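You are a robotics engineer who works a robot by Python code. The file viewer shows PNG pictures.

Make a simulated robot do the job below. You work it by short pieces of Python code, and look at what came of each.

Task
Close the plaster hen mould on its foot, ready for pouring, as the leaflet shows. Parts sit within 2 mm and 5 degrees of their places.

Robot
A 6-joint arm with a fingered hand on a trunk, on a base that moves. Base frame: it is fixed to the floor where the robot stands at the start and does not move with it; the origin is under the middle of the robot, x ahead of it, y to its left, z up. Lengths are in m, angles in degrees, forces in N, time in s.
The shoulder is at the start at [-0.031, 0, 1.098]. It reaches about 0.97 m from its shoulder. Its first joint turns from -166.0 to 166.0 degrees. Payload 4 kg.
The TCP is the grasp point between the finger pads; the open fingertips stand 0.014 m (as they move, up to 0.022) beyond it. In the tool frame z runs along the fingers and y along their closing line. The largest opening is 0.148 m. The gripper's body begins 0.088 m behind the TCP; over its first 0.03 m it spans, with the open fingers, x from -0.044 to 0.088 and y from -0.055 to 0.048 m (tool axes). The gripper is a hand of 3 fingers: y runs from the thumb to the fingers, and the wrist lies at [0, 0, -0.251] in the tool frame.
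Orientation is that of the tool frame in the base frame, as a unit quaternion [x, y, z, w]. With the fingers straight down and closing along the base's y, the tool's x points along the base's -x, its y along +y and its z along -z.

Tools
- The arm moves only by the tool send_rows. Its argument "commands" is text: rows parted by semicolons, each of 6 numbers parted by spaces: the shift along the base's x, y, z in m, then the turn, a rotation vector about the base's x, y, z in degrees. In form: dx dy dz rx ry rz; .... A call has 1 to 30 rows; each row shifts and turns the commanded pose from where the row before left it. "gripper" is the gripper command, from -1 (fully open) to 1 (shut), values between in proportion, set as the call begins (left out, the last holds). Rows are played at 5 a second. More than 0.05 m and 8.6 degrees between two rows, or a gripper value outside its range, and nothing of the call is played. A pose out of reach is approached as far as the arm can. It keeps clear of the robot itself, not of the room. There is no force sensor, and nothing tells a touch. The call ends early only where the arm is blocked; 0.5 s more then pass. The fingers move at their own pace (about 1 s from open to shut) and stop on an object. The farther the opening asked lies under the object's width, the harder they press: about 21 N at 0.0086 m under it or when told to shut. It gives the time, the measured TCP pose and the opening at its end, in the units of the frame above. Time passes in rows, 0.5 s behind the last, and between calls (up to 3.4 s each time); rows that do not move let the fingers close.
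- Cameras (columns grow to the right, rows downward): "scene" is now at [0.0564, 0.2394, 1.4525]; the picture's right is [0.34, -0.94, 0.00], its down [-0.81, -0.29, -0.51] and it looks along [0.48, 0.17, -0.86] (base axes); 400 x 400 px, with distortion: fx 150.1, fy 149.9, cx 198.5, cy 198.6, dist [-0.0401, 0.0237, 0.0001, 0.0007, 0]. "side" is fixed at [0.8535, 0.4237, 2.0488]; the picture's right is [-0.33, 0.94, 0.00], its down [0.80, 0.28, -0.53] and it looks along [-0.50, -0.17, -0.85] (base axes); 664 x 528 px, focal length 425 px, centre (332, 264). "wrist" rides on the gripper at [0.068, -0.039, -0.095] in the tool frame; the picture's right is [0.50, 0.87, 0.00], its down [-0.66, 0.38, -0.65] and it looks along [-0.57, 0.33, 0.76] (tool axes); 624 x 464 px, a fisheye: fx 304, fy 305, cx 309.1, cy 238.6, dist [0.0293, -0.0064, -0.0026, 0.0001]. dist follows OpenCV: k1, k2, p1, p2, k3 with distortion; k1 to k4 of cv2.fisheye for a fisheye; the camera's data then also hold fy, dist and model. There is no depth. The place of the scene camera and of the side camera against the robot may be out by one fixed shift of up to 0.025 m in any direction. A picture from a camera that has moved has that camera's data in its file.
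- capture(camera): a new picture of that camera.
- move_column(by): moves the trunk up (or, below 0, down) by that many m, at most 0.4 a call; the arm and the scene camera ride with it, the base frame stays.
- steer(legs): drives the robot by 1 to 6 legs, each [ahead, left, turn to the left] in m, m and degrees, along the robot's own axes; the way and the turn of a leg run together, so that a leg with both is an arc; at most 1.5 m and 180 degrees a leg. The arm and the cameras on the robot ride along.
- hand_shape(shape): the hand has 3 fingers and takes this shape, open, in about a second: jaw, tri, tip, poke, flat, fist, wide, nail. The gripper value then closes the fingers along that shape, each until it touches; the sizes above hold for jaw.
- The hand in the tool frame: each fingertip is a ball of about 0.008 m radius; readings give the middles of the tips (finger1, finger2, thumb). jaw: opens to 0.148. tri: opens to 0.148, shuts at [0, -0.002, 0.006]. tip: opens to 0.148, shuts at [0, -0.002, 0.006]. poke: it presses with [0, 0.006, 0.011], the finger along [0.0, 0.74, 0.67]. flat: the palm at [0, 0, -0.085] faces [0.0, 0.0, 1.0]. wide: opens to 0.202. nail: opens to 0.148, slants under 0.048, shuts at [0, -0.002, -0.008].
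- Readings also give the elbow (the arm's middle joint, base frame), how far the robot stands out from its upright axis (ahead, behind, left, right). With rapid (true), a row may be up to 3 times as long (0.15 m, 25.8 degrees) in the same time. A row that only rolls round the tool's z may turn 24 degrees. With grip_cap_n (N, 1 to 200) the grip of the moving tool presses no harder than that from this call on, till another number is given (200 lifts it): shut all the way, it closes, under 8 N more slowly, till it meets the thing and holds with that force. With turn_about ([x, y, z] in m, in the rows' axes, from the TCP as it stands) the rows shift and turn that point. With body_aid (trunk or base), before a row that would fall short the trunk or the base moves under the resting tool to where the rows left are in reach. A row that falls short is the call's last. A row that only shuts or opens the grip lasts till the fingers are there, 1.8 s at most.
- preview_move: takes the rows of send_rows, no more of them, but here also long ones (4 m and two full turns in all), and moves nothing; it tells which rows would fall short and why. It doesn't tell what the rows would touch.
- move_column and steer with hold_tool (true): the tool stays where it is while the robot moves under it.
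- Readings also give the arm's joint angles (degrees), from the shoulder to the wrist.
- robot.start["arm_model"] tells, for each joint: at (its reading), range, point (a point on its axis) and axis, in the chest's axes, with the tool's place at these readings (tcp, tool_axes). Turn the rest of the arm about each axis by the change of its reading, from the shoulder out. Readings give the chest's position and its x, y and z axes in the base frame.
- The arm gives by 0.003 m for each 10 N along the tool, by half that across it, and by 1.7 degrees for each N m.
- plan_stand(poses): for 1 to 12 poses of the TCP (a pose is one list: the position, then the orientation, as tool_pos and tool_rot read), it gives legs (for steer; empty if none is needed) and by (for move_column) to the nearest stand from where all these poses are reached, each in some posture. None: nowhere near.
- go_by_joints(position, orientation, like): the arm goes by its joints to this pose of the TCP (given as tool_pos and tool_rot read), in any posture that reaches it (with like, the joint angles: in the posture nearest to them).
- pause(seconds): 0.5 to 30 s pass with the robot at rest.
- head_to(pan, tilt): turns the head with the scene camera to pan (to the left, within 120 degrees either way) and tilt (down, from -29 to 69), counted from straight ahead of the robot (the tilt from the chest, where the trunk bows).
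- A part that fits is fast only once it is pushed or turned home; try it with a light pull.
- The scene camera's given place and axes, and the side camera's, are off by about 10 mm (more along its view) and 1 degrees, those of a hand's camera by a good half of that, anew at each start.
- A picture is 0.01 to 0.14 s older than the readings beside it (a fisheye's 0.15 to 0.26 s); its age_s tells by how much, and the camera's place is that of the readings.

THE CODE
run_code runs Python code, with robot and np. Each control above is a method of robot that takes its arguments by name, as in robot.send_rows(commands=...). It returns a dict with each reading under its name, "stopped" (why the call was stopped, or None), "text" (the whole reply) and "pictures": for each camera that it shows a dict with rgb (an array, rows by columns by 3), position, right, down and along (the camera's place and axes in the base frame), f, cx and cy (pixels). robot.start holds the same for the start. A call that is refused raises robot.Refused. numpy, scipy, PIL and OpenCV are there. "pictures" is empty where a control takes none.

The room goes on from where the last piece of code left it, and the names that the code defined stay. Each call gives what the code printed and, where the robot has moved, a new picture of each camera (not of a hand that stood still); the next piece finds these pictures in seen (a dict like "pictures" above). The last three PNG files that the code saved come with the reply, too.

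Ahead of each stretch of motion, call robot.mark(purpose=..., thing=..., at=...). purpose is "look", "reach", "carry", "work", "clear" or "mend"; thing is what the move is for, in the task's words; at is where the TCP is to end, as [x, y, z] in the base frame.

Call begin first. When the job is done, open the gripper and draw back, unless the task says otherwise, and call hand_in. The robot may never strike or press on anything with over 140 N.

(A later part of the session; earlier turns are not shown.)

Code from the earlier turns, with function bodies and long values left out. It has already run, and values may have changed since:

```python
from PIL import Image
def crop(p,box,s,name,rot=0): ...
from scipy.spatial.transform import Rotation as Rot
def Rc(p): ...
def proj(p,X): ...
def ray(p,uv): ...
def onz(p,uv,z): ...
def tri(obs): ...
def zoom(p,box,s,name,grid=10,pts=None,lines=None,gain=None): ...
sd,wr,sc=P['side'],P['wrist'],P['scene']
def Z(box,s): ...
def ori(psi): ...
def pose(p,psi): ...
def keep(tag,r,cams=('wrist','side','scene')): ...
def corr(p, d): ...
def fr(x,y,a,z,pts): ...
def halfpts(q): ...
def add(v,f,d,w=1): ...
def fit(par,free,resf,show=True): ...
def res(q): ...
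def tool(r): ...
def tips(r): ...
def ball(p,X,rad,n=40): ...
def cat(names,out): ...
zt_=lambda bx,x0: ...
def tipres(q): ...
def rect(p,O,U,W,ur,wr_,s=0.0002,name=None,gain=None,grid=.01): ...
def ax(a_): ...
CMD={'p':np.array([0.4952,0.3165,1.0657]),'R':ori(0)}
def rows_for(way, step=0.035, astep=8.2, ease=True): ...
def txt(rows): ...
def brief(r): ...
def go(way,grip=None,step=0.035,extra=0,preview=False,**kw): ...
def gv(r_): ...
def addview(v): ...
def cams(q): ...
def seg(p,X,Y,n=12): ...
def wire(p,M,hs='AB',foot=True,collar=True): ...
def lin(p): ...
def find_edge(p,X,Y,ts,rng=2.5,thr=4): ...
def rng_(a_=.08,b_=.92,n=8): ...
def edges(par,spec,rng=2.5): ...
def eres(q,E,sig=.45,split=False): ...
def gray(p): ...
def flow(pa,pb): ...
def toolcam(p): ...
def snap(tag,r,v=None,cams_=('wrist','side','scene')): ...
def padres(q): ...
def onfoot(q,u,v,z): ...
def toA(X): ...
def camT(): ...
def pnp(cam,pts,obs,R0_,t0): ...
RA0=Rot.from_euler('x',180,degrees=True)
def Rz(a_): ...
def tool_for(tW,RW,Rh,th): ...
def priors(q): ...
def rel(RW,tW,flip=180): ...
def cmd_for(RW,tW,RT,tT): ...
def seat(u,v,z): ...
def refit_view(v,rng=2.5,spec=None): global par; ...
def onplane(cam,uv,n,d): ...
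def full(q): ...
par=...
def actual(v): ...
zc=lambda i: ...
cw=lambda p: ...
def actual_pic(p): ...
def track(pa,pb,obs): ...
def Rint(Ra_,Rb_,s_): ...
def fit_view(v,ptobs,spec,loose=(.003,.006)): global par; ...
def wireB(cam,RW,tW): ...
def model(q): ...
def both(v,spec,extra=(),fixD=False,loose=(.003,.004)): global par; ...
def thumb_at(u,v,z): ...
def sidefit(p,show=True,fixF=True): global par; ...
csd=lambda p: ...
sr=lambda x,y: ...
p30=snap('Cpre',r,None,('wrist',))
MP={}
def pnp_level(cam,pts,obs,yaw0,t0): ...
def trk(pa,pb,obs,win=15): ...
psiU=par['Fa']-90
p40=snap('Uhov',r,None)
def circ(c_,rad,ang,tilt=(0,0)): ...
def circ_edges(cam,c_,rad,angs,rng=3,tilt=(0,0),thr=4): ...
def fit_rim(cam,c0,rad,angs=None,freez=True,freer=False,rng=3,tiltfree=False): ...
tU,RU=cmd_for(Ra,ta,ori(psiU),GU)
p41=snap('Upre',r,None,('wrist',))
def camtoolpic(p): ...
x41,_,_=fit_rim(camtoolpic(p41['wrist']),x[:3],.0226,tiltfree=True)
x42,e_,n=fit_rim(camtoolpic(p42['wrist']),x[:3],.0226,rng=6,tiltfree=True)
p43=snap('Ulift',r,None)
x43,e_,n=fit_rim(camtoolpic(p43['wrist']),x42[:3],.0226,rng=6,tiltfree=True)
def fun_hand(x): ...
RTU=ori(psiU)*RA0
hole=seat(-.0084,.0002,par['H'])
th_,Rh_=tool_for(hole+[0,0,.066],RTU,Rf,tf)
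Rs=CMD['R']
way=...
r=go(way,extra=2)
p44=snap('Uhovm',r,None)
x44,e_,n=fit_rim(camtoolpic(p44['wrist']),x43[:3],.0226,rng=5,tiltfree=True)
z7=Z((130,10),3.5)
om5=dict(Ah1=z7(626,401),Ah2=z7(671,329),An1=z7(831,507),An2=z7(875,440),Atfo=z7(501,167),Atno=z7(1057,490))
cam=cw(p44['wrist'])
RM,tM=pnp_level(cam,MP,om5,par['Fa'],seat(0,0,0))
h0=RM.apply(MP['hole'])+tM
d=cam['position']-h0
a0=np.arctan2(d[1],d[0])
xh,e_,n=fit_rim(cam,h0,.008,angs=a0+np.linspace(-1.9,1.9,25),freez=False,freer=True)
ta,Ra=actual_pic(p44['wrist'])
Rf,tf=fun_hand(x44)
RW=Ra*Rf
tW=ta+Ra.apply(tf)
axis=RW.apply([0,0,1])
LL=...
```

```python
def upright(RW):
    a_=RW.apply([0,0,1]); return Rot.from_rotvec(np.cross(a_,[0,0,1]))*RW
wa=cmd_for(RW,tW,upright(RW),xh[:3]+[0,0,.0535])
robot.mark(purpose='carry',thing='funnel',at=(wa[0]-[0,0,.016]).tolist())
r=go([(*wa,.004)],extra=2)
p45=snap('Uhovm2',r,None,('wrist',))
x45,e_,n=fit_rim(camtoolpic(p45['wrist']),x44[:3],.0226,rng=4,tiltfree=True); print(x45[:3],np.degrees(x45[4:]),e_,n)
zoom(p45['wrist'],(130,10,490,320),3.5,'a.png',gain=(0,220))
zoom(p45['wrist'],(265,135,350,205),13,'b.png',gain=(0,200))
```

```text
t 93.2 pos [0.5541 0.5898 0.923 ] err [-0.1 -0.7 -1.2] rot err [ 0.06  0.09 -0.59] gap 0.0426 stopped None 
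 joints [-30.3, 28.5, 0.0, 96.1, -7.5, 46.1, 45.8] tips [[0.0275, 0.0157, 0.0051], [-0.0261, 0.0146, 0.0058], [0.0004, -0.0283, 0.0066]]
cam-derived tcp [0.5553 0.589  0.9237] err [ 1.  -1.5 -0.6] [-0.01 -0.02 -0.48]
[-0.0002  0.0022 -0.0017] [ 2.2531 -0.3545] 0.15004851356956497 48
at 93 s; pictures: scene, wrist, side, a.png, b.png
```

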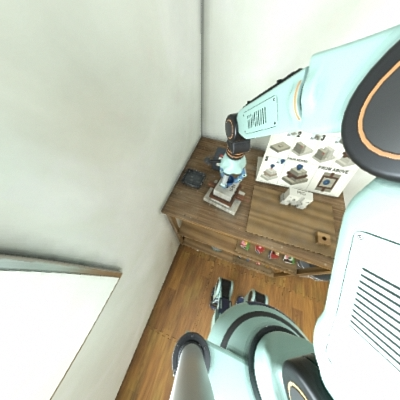

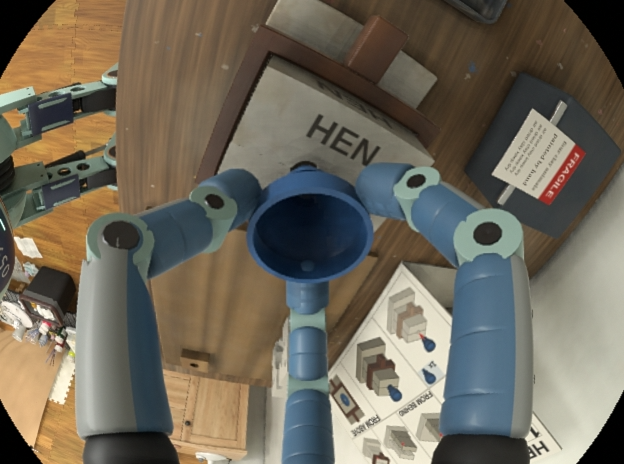

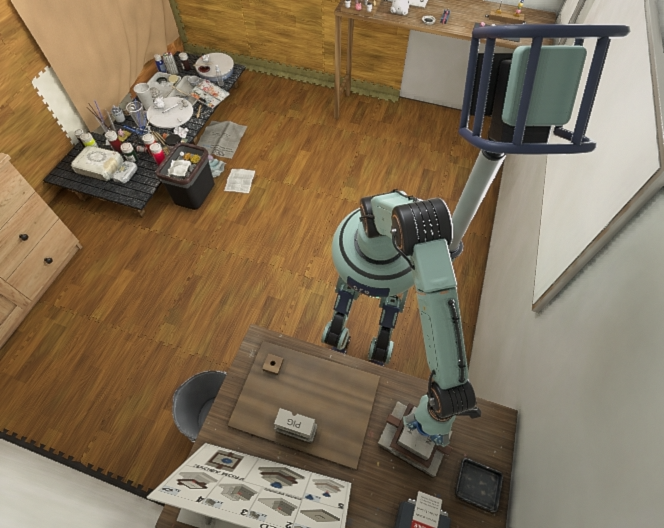

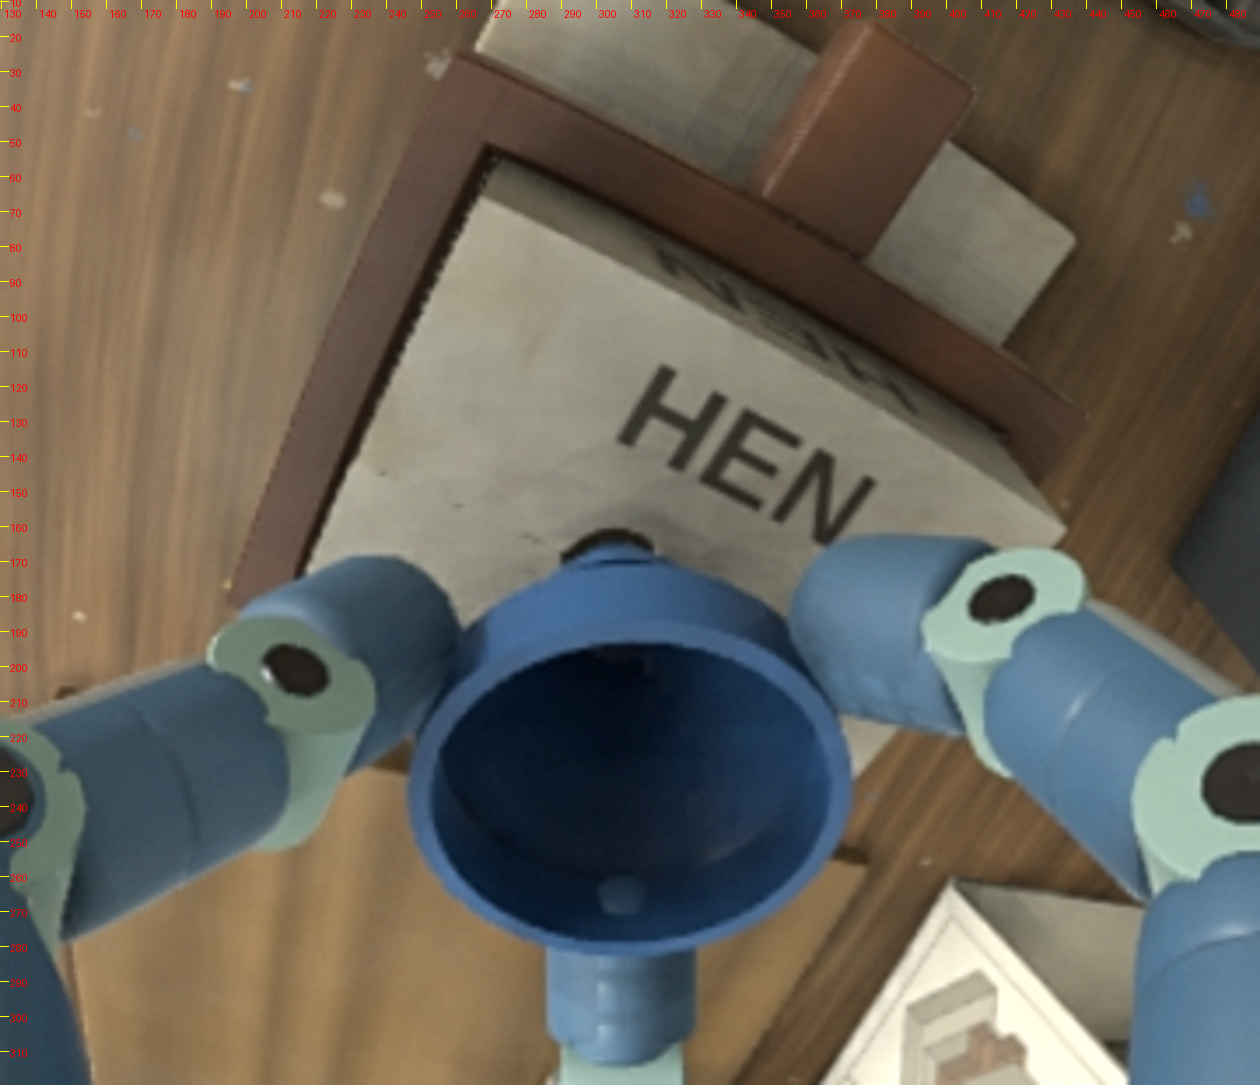

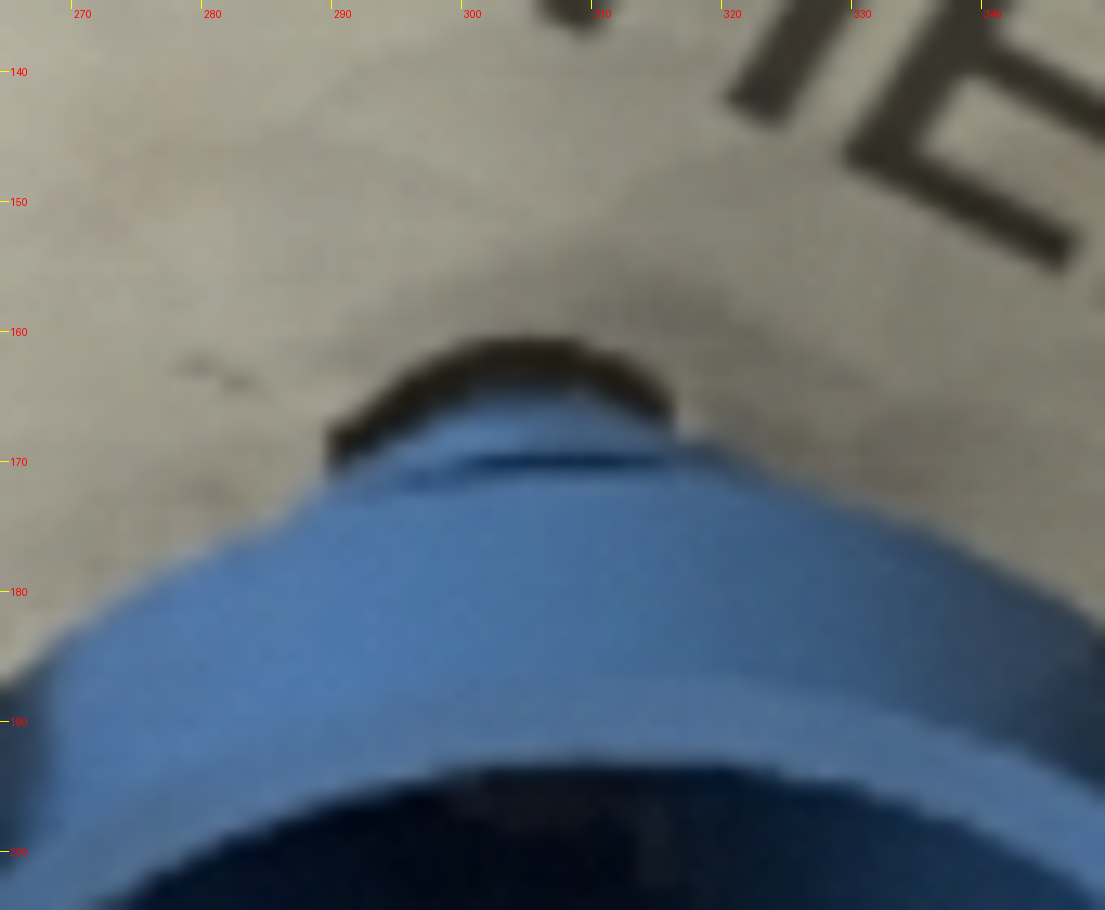

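```python
om6=dict(Ah1=z7(615,440),Ah2=z7(663,364),An2=z7(878,478),Atfo=z7(478,195),Atno=z7(1067,530))
cam=cw(p45['wrist'])
RM,tM=pnp_level(cam,MP,om6,par['Fa'],seat(0,0,0)); rel(RM,tM,0)
h0=RM.apply(MP['hole'])+tM+np.array([.0002,-.0001,0])
ta,Ra=actual_pic(p45['wrist']); Rf,tf=fun_hand(x45)
RW=Ra*Rf; tW=ta+Ra.apply(tf); axis=RW.apply([0,0,1]); print('axis',axis,'rim over top',tW[2]-h0[2],'tip',(tW-axis*.05-h0)*1000)
assert np.linalg.norm((tW-axis*.05-h0)[:2])<.002
wa=cmd_for(RW,tW,upright(RW),h0+[0,0,.0505]); wb=cmd_for(RW,tW,upright(RW),h0+[0,0,.0365])
r=go([(*wa,.002),(*wb,.0024)],extra=2)
p46=snap('Uin',r,None)
x46,e_,n=fit_rim(camtoolpic(p46['wrist']),x45[:3],.0226,rng=6,tiltfree=True); print(x46[:3],np.degrees(x46[4:]),e_,n)
zoom(p46['wrist'],(130,10,490,320),3.5,'a.png',gain=(0,220),lines=[proj(camT(),circ(x46[:3],x46[3],np.linspace(0,6.3,60),x46[4:]))])
```

```text
level pnp rms 0.43168583622432316
in foot frame (mm) [0.34 0.77 1.63] turn [0.   0.   0.06]
axis [ 0.002  -0.0038  1.    ] rim over top 0.05331140853187488 tip [0.6593 0.4145 3.3119]
t 95.3 pos [0.5525 0.5894 0.9071] err [-1.  -0.9 -0.3] rot err [ 0.28  0.2  -0.5 ] gap 0.0426 stopped None 
 joints [-30.4, 29.9, 0.0, 96.7, -7.9, 44.2, 46.3] tips [[0.0275, 0.0157, 0.0051], [-0.0261, 0.0146, 0.0058], [0.0004, -0.0283, 0.0066]]
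cam-derived tcp [0.5541 0.5893 0.9074] err [ 0.7 -1.  -0. ] [ 0.12  0.21 -0.43]
[-0.0002  0.0022 -0.0018] [ 2.0299 -0.909 ] 0.1582991562566242 48
at 95 s; pictures: scene, wrist, side, a.png
```

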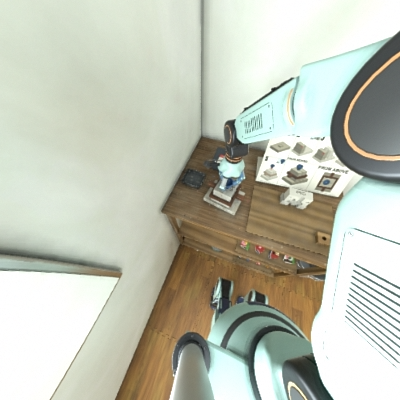

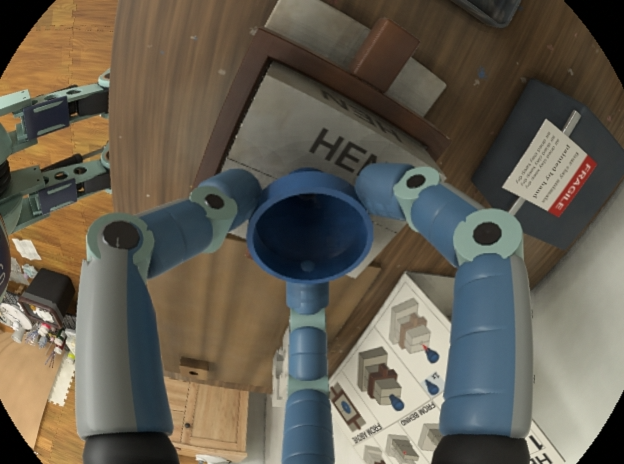

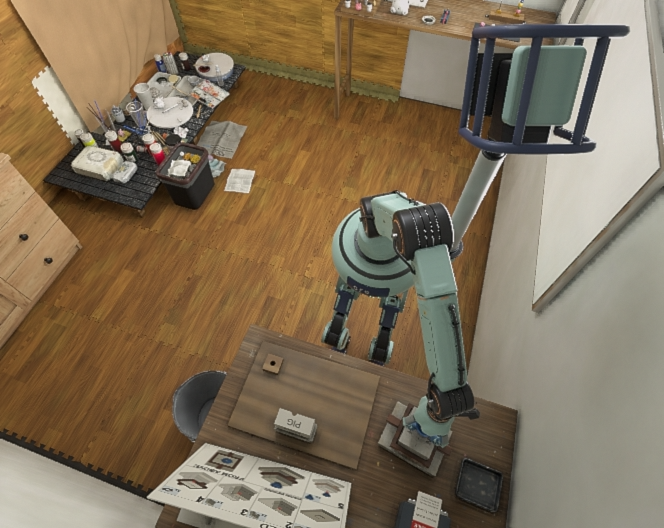

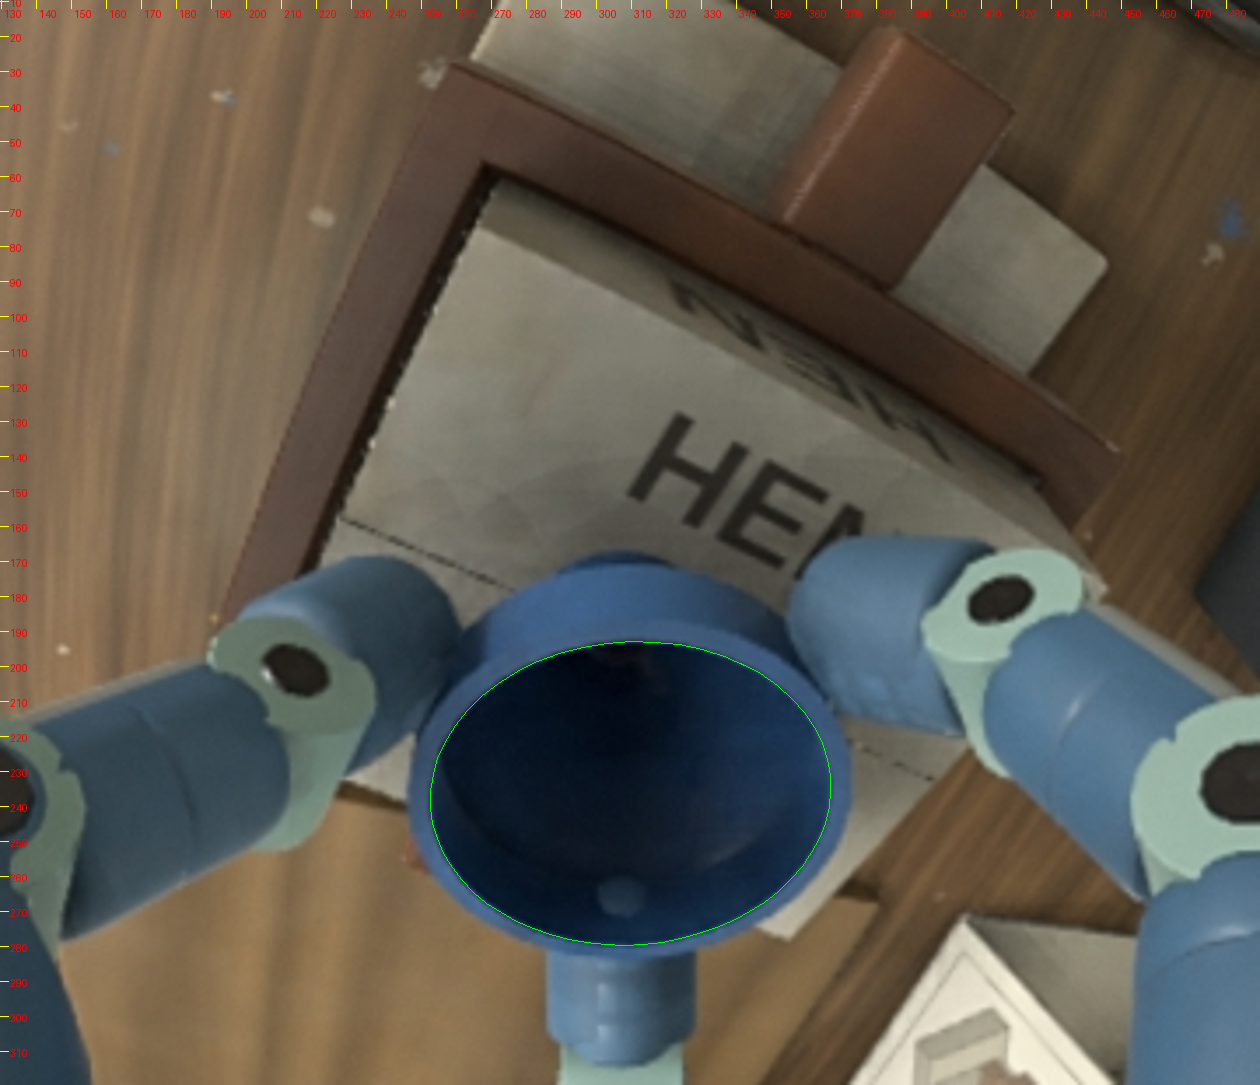

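```python
om7=dict(Ah1=z7(625,494),Ah2=z7(679,411),Atfo=z7(479,225),Atno=z7(1107,589),Btfo=z7(789,940))
cam=cw(p46['wrist'])
RM,tM=pnp_level(cam,MP,om7,par['Fa'],seat(0,0,0)); rel(RM,tM,0)
h0=RM.apply(MP['hole'])+tM
ta,Ra=actual_pic(p46['wrist']); Rf,tf=fun_hand(x46)
RW=Ra*Rf; tW=ta+Ra.apply(tf); axis=RW.apply([0,0,1]); print('axis',axis,'rim over top',tW[2]-h0[2],'shoulder',(tW-axis*.0375-h0)*1000)
# height of the rim over the stand's top, from the pictures at the stand
st41=[Z((170,110),4)(*q_) for q_ in((392,68),(807,190))]; st43=[Z((170,80),4)(*q_) for q_ in((420,114),(773,218))]
c41,c43,c40=cw(p41['wrist']),cw(p43['wrist']),cw(p40['wrist'])
for z_ in(.780,.783,.786,.789):
    print(z_,[round(float(np.linalg.norm(np.diff(onz(c_,s_,z_),axis=0)))*1000,2) for c_,s_ in((c41,st41),(c43,st43))])
t41,R41=actual_pic(p41['wrist']); print('rim',t41+R41.apply(x41[:3]))
# the stand's near top edge in the low views
for c_,u_ in((cw(p30['wrist']),None),):
    X=onz(c41,st41,.785); print(X)
    zoom(c_,(120,280,240,420),7,'a.png',lines=[proj(c_,onz(c41,st41,z_)) for z_ in(.782,.785,.788)],gain=(0,200))
```

```text
level pnp rms 0.33091114362542134
in foot frame (mm) [0.45 0.15 1.17] turn [ 0.    0.   -0.25]
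axis [0.002  0.0079 1.    ] rim over top 0.03766151325050637 shoulder [-0.2609  0.7085  0.1628]
0.78 [51.6, 52.75]
0.783 [50.44, 51.8]
0.786 [49.28, 50.85]
0.789 [48.12, 49.9]
rim [0.4969 0.1272 0.8231]
[[0.4716 0.1521 0.785 ]
 [0.5212 0.1532 0.785 ]]
at 95 s; pictures: a.png
```

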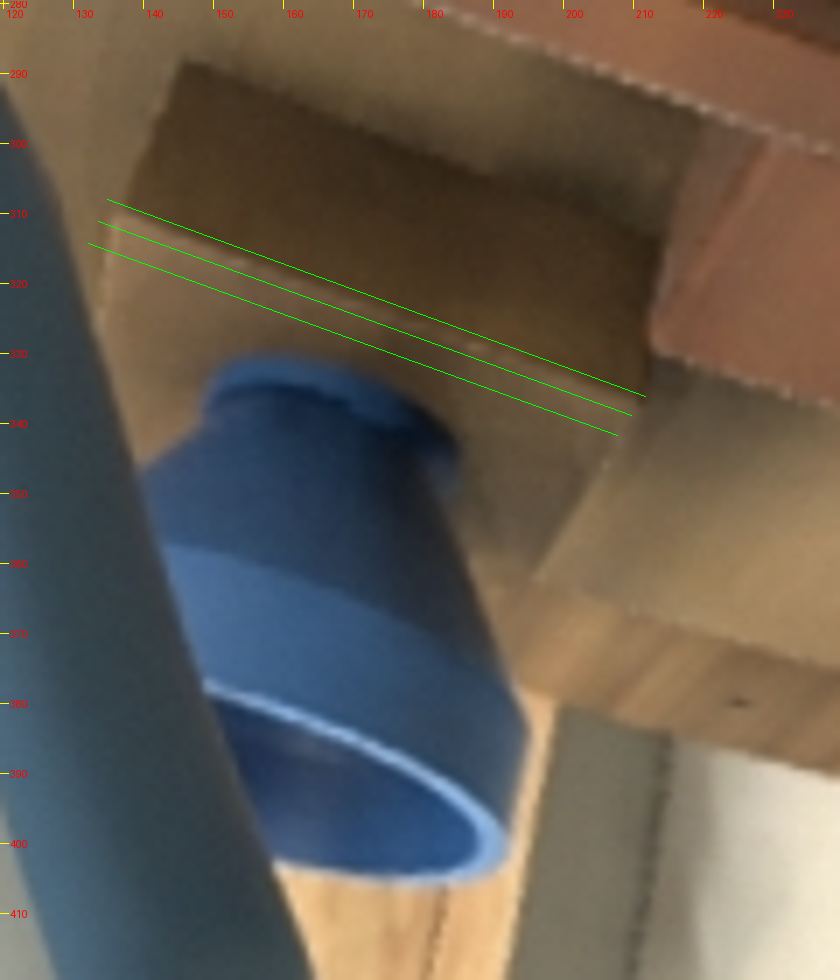

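```python
END=np.array([0.46,0.61,0.965])
robot.mark(purpose='clear',thing='funnel',at=END.tolist())
r=go([],grip=gv(.055),extra=1)
p47=snap('Urel',r,None,('wrist',))
x47,e_,n=fit_rim(camtoolpic(p47['wrist']),x46[:3],.0226,rng=6,tiltfree=True); print(x47[:3],np.degrees(x47[4:]),e_,n)
tp=np.array(r['fingertips']); assert np.all(np.hypot(tp[:,0],tp[:,1])>.05)
r=go([(CMD['p']+[0,0,.036],CMD['R'],.018),(END,psiU,.025)],grip=-1,extra=3)
p48=snap('End',r,None)
zoom(p47['wrist'],(130,10,490,320),3.2,'a.png',gain=(0,220),grid=0)
zoom(p48['wrist'],(280,60,520,300),4.6,'b.png',grid=0)
zoom(p48['scene'],(195,160,255,225),13,'t1.png',grid=0,gain=(30,255)); zoom(p48['side'],(370,390,470,485),8.8,'t2.png',grid=0,gain=(10,200)); cat(['t1.png','t2.png'],'c.png')
```

```text
t 96.5 pos [0.5524 0.5896 0.907 ] err [-1.1 -0.7 -0.4] rot err [ 0.28  0.2  -0.5 ] gap 0.0929 stopped None 
 joints [-30.4, 29.9, 0.0, 96.7, -7.8, 44.1, 46.2] tips [[0.0469, 0.0271, 0.0054], [-0.0472, 0.0269, 0.006], [0.0003, -0.054, 0.0053]]
cam-derived tcp [0.5541 0.5895 0.9073] err [ 0.6 -0.7 -0.1] [ 0.2   0.21 -0.43]
[-0.0009  0.0023 -0.0012] [ 2.0159 -0.4035] 0.15056953266009346 48
t 98.4 pos [0.4598 0.6078 0.9629] err [-0.2 -2.2 -2.1] rot err [-0.09 -0.07 -0.44] gap 0.1473 stopped None 
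 joints [-38.4, 18.1, 0.0, 107.8, -7.7, 47.4, 53.9] tips [[0.0714, 0.0416, 0.0053], [-0.0707, 0.0415, 0.0049], [0.0, -0.0817, 0.0066]]
cam-derived tcp [0.4602 0.6085 0.9616] err [ 0.2 -1.5 -3.4] [-0.01 -0.03 -0.35]
at 98 s; pictures: scene, wrist, side, a.png, b.png, c.png
```

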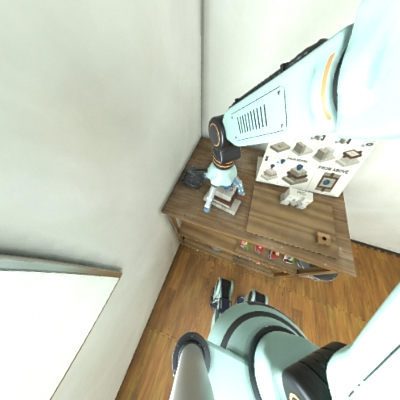

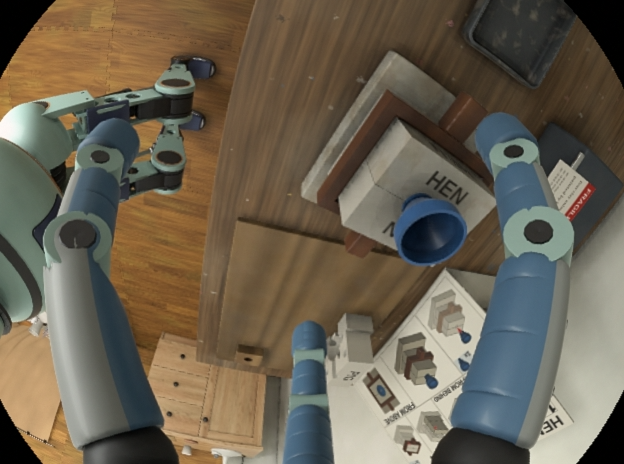

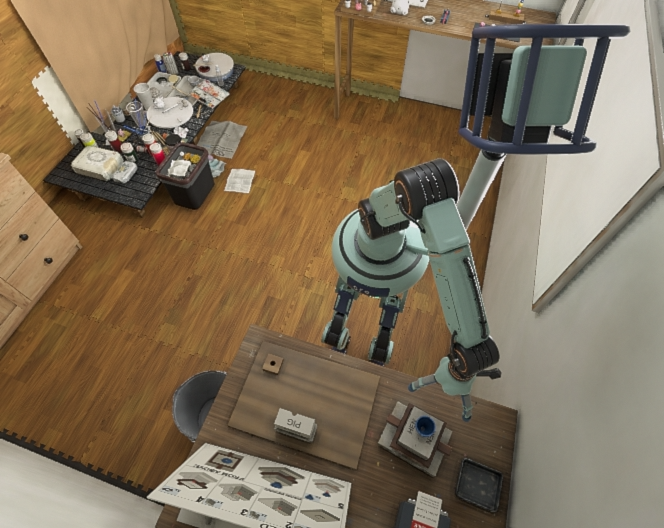

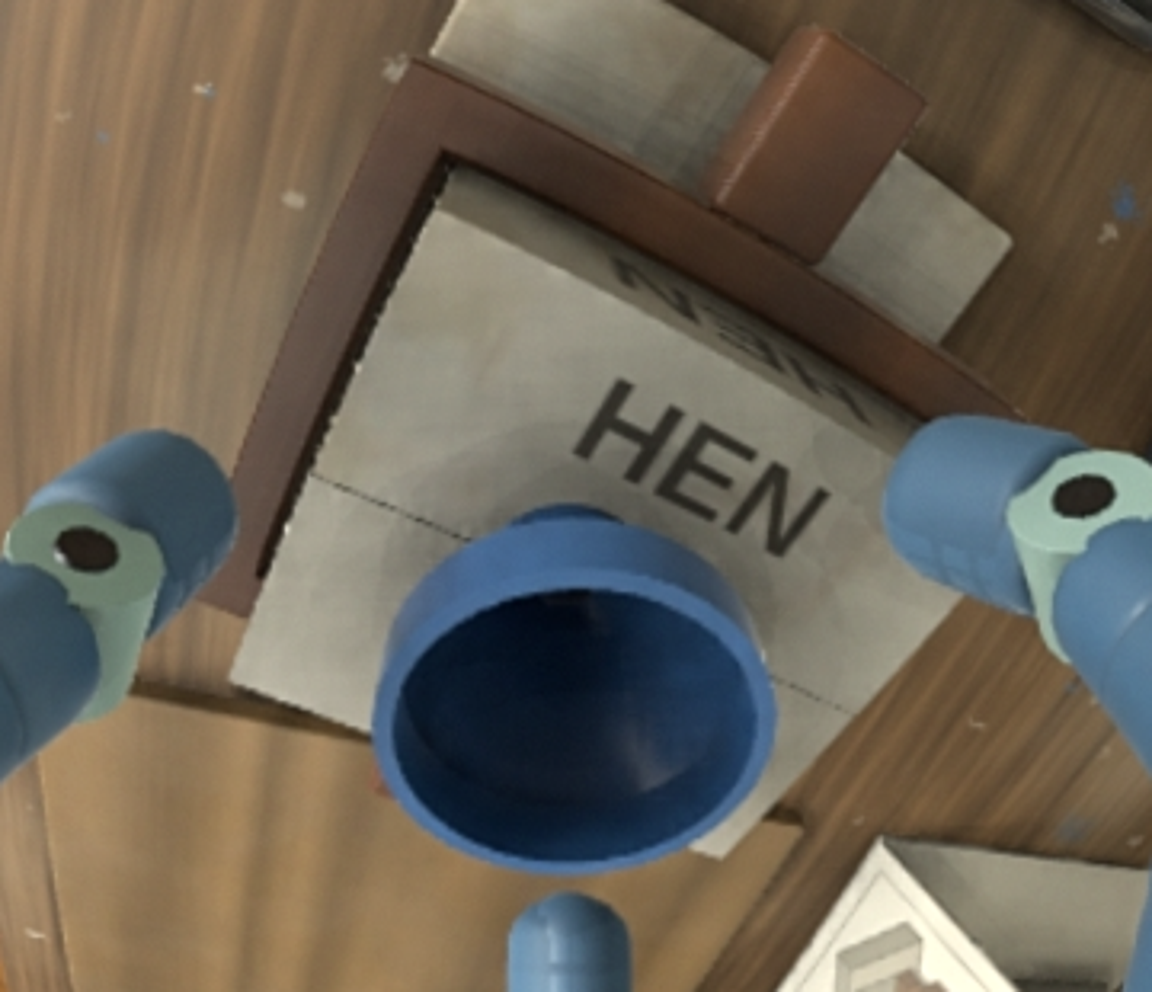

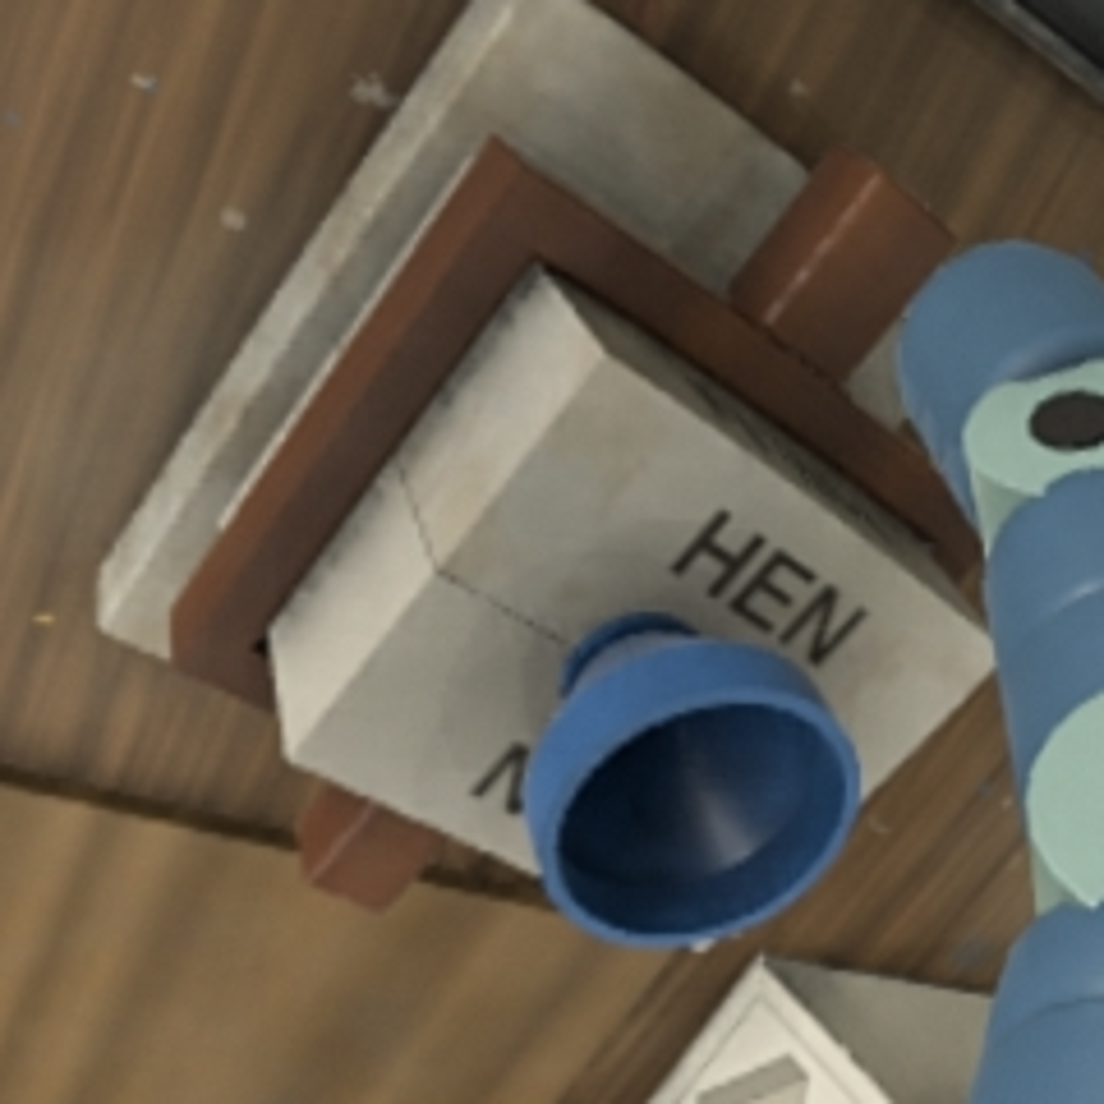

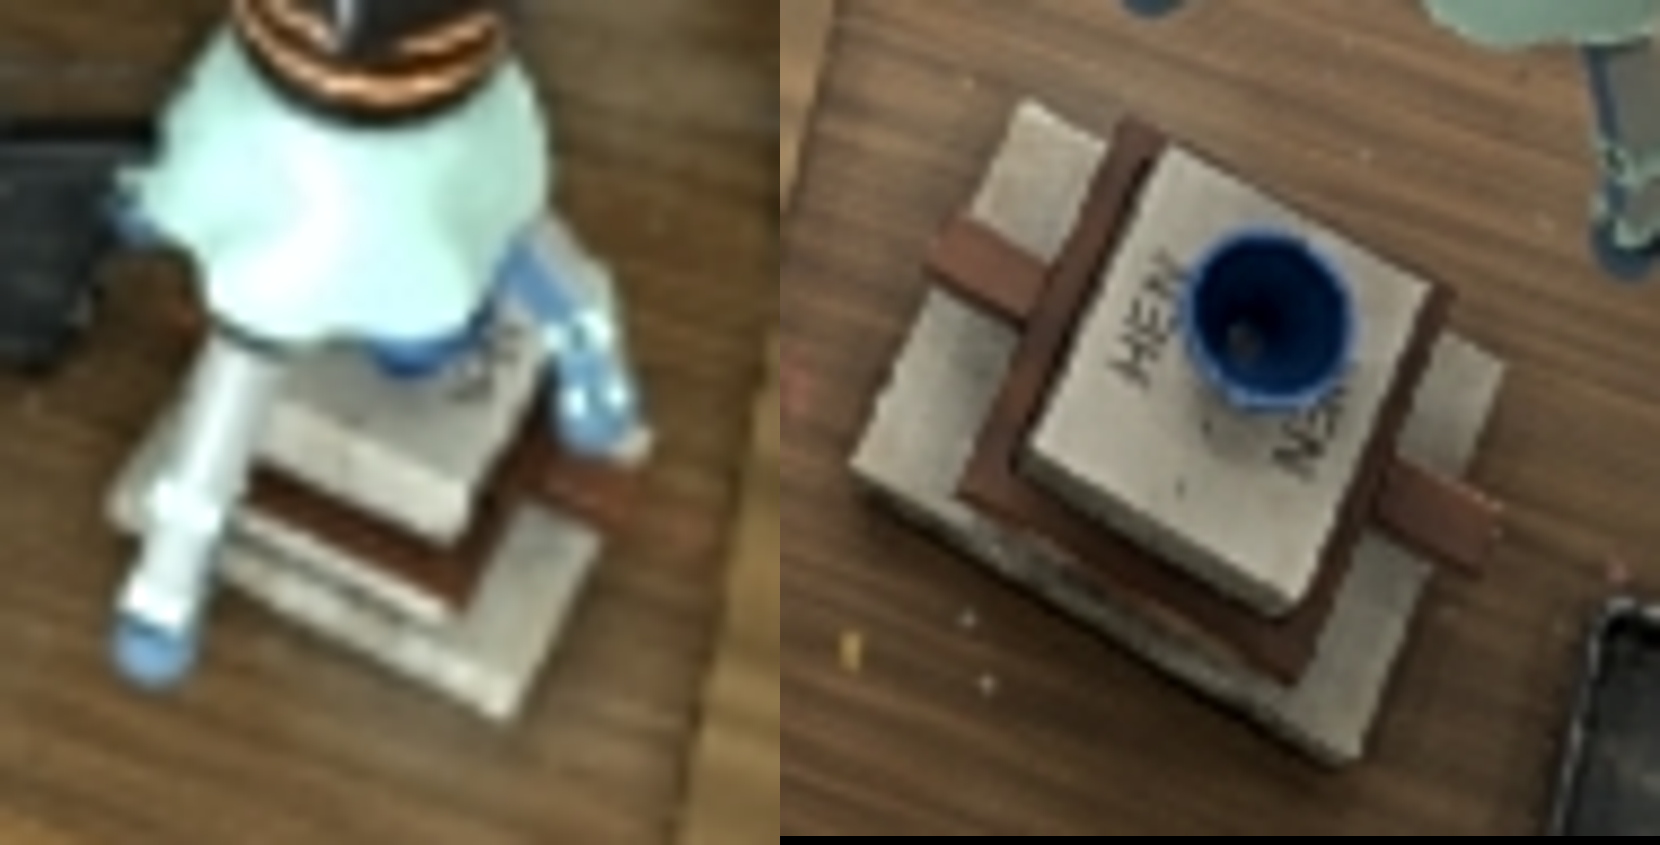

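```python
z8=Z((280,60),4.6); cam=cw(p48['wrist'])
om8=dict(Ah1=z8(670,571),Ah2=z8(719,508),An1=z8(821,667),An2=z8(867,613),Atfo=z8(606,354),Btno=z8(289,762),Bn1=z8(511,742),Bn2=z8(470,794))
RM,tM=pnp_level(cam,MP,om8,par['Fa'],seat(0,0,0))
def loc(uv,ax_,val):
    d=RM.inv().apply(ray(cam,uv)[0]); o_=RM.inv().apply(cam['position']-tM); return (o_+d*(val-o_[ax_])/d[ax_])*1000
print('collar lower corner, on x=-63.7',loc(z8(492,137),0,-.0637),'upper',loc(z8(524,162),0,-.0637),'other lower',loc(z8(169,612),0,-.0637),'upper',loc(z8(172,662),0,-.0637))
print('foot corners at z=0',loc(z8(100,631),2,0),loc((393.5,57),2,0))
xr,e_,n=fit_rim(cam,RM.apply(MP['hole'])+tM+[0,0,.0375],.0226,rng=4,tiltfree=True)
print('funnel rim in mould frame',RM.inv().apply(xr[:3]-tM)*1000,np.degrees(xr[4:]),e_)
def boxw(hx,hy,z0,z1):
    c_=[(-hx,-hy),(-hx,hy),(hx,hy),(hx,-hy)]; W=lambda p_,z_:RM.apply([*p_,z_])+tM
    return [seg(cam,W(c_[i],z_),W(c_[(i+1)%4],z_)) for z_ in(z0,z1) for i in(0,1)]
zoom(p48['wrist'],(285,40,515,280),4.6,'a.png',grid=0,lines=boxw(.0637,.0556,.031,.0515)+boxw(.0653,.0853,0,-.0236)+boxw(.0557,.0473,0,0))
d=np.abs(gray(p48['side']).astype(float)/gray(p48['side']).mean()-gray(sd).astype(float)/gray(sd).mean())
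Image.fromarray(np.hstack([sd['rgb'][320:528,140:530],p48['side']['rgb'][320:528,140:530]])).resize((1950,520),Image.BICUBIC).save('b.png')
```

```text
level pnp rms 0.41296317585078146
collar lower corner, on x=-63.7 [-63.7     55.1459  30.5861] upper [-63.7     56.0693  50.6304] other lower [-63.7    -56.8857  30.0235] upper [-63.7    -56.6041  48.1842]
foot corners at z=0 [-65.0021 -85.1966   0.    ] [-64.7473  80.6864   0.    ]
funnel rim in mould frame [ -8.0447   0.3568 122.8719] [ 0.2872 -0.0195] 0.10998356171471191
at 98 s; pictures: a.png, b.png
```

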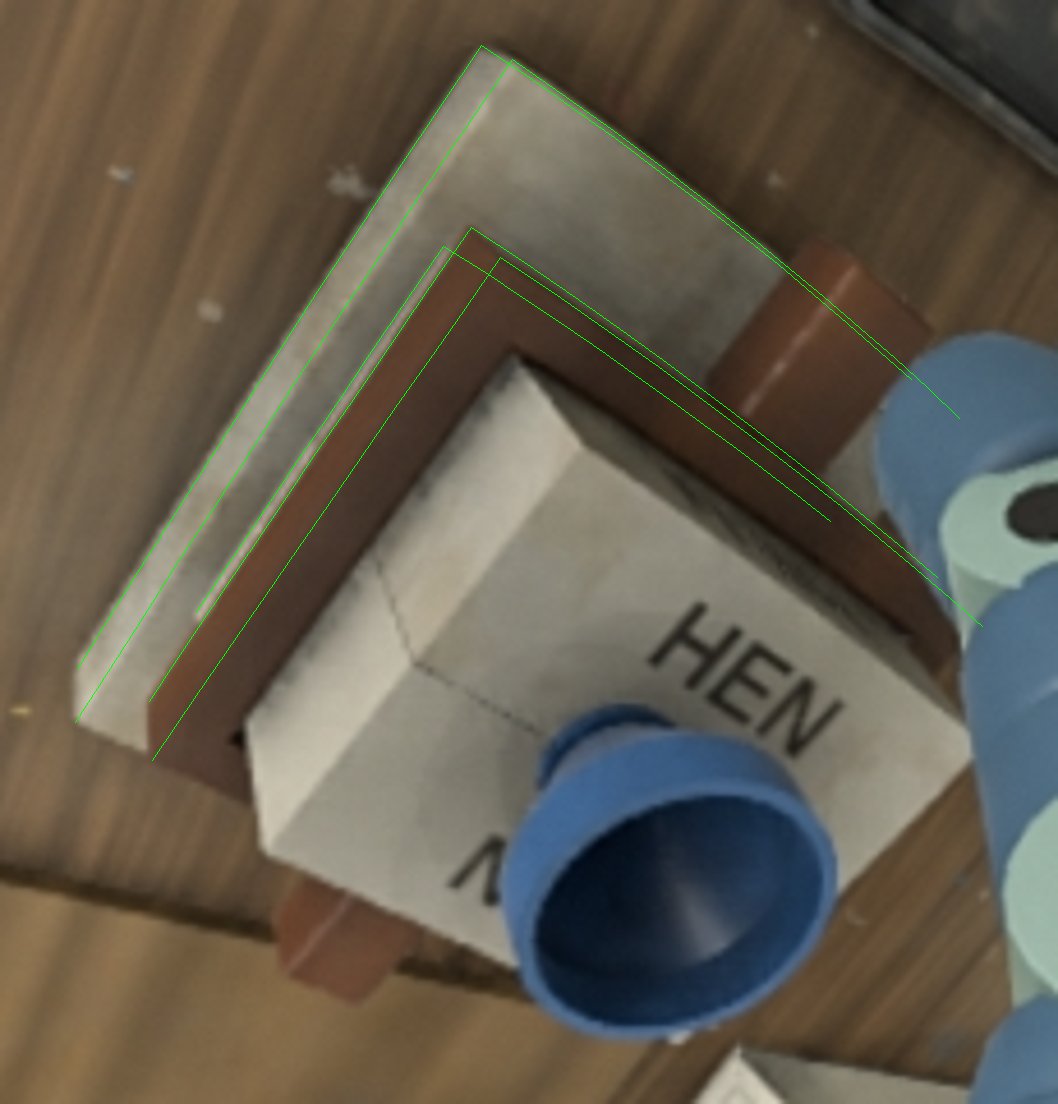

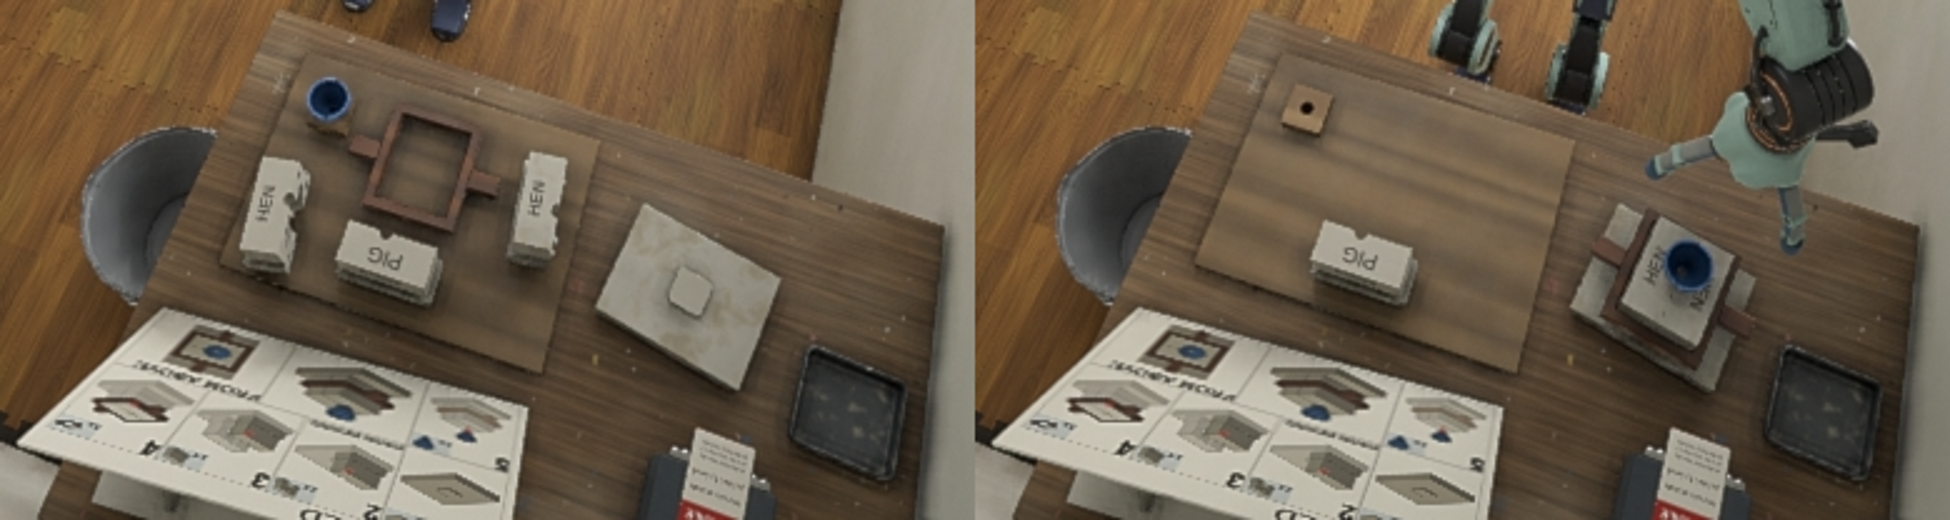

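Request:
hand_in()

```text
Handed in.
```

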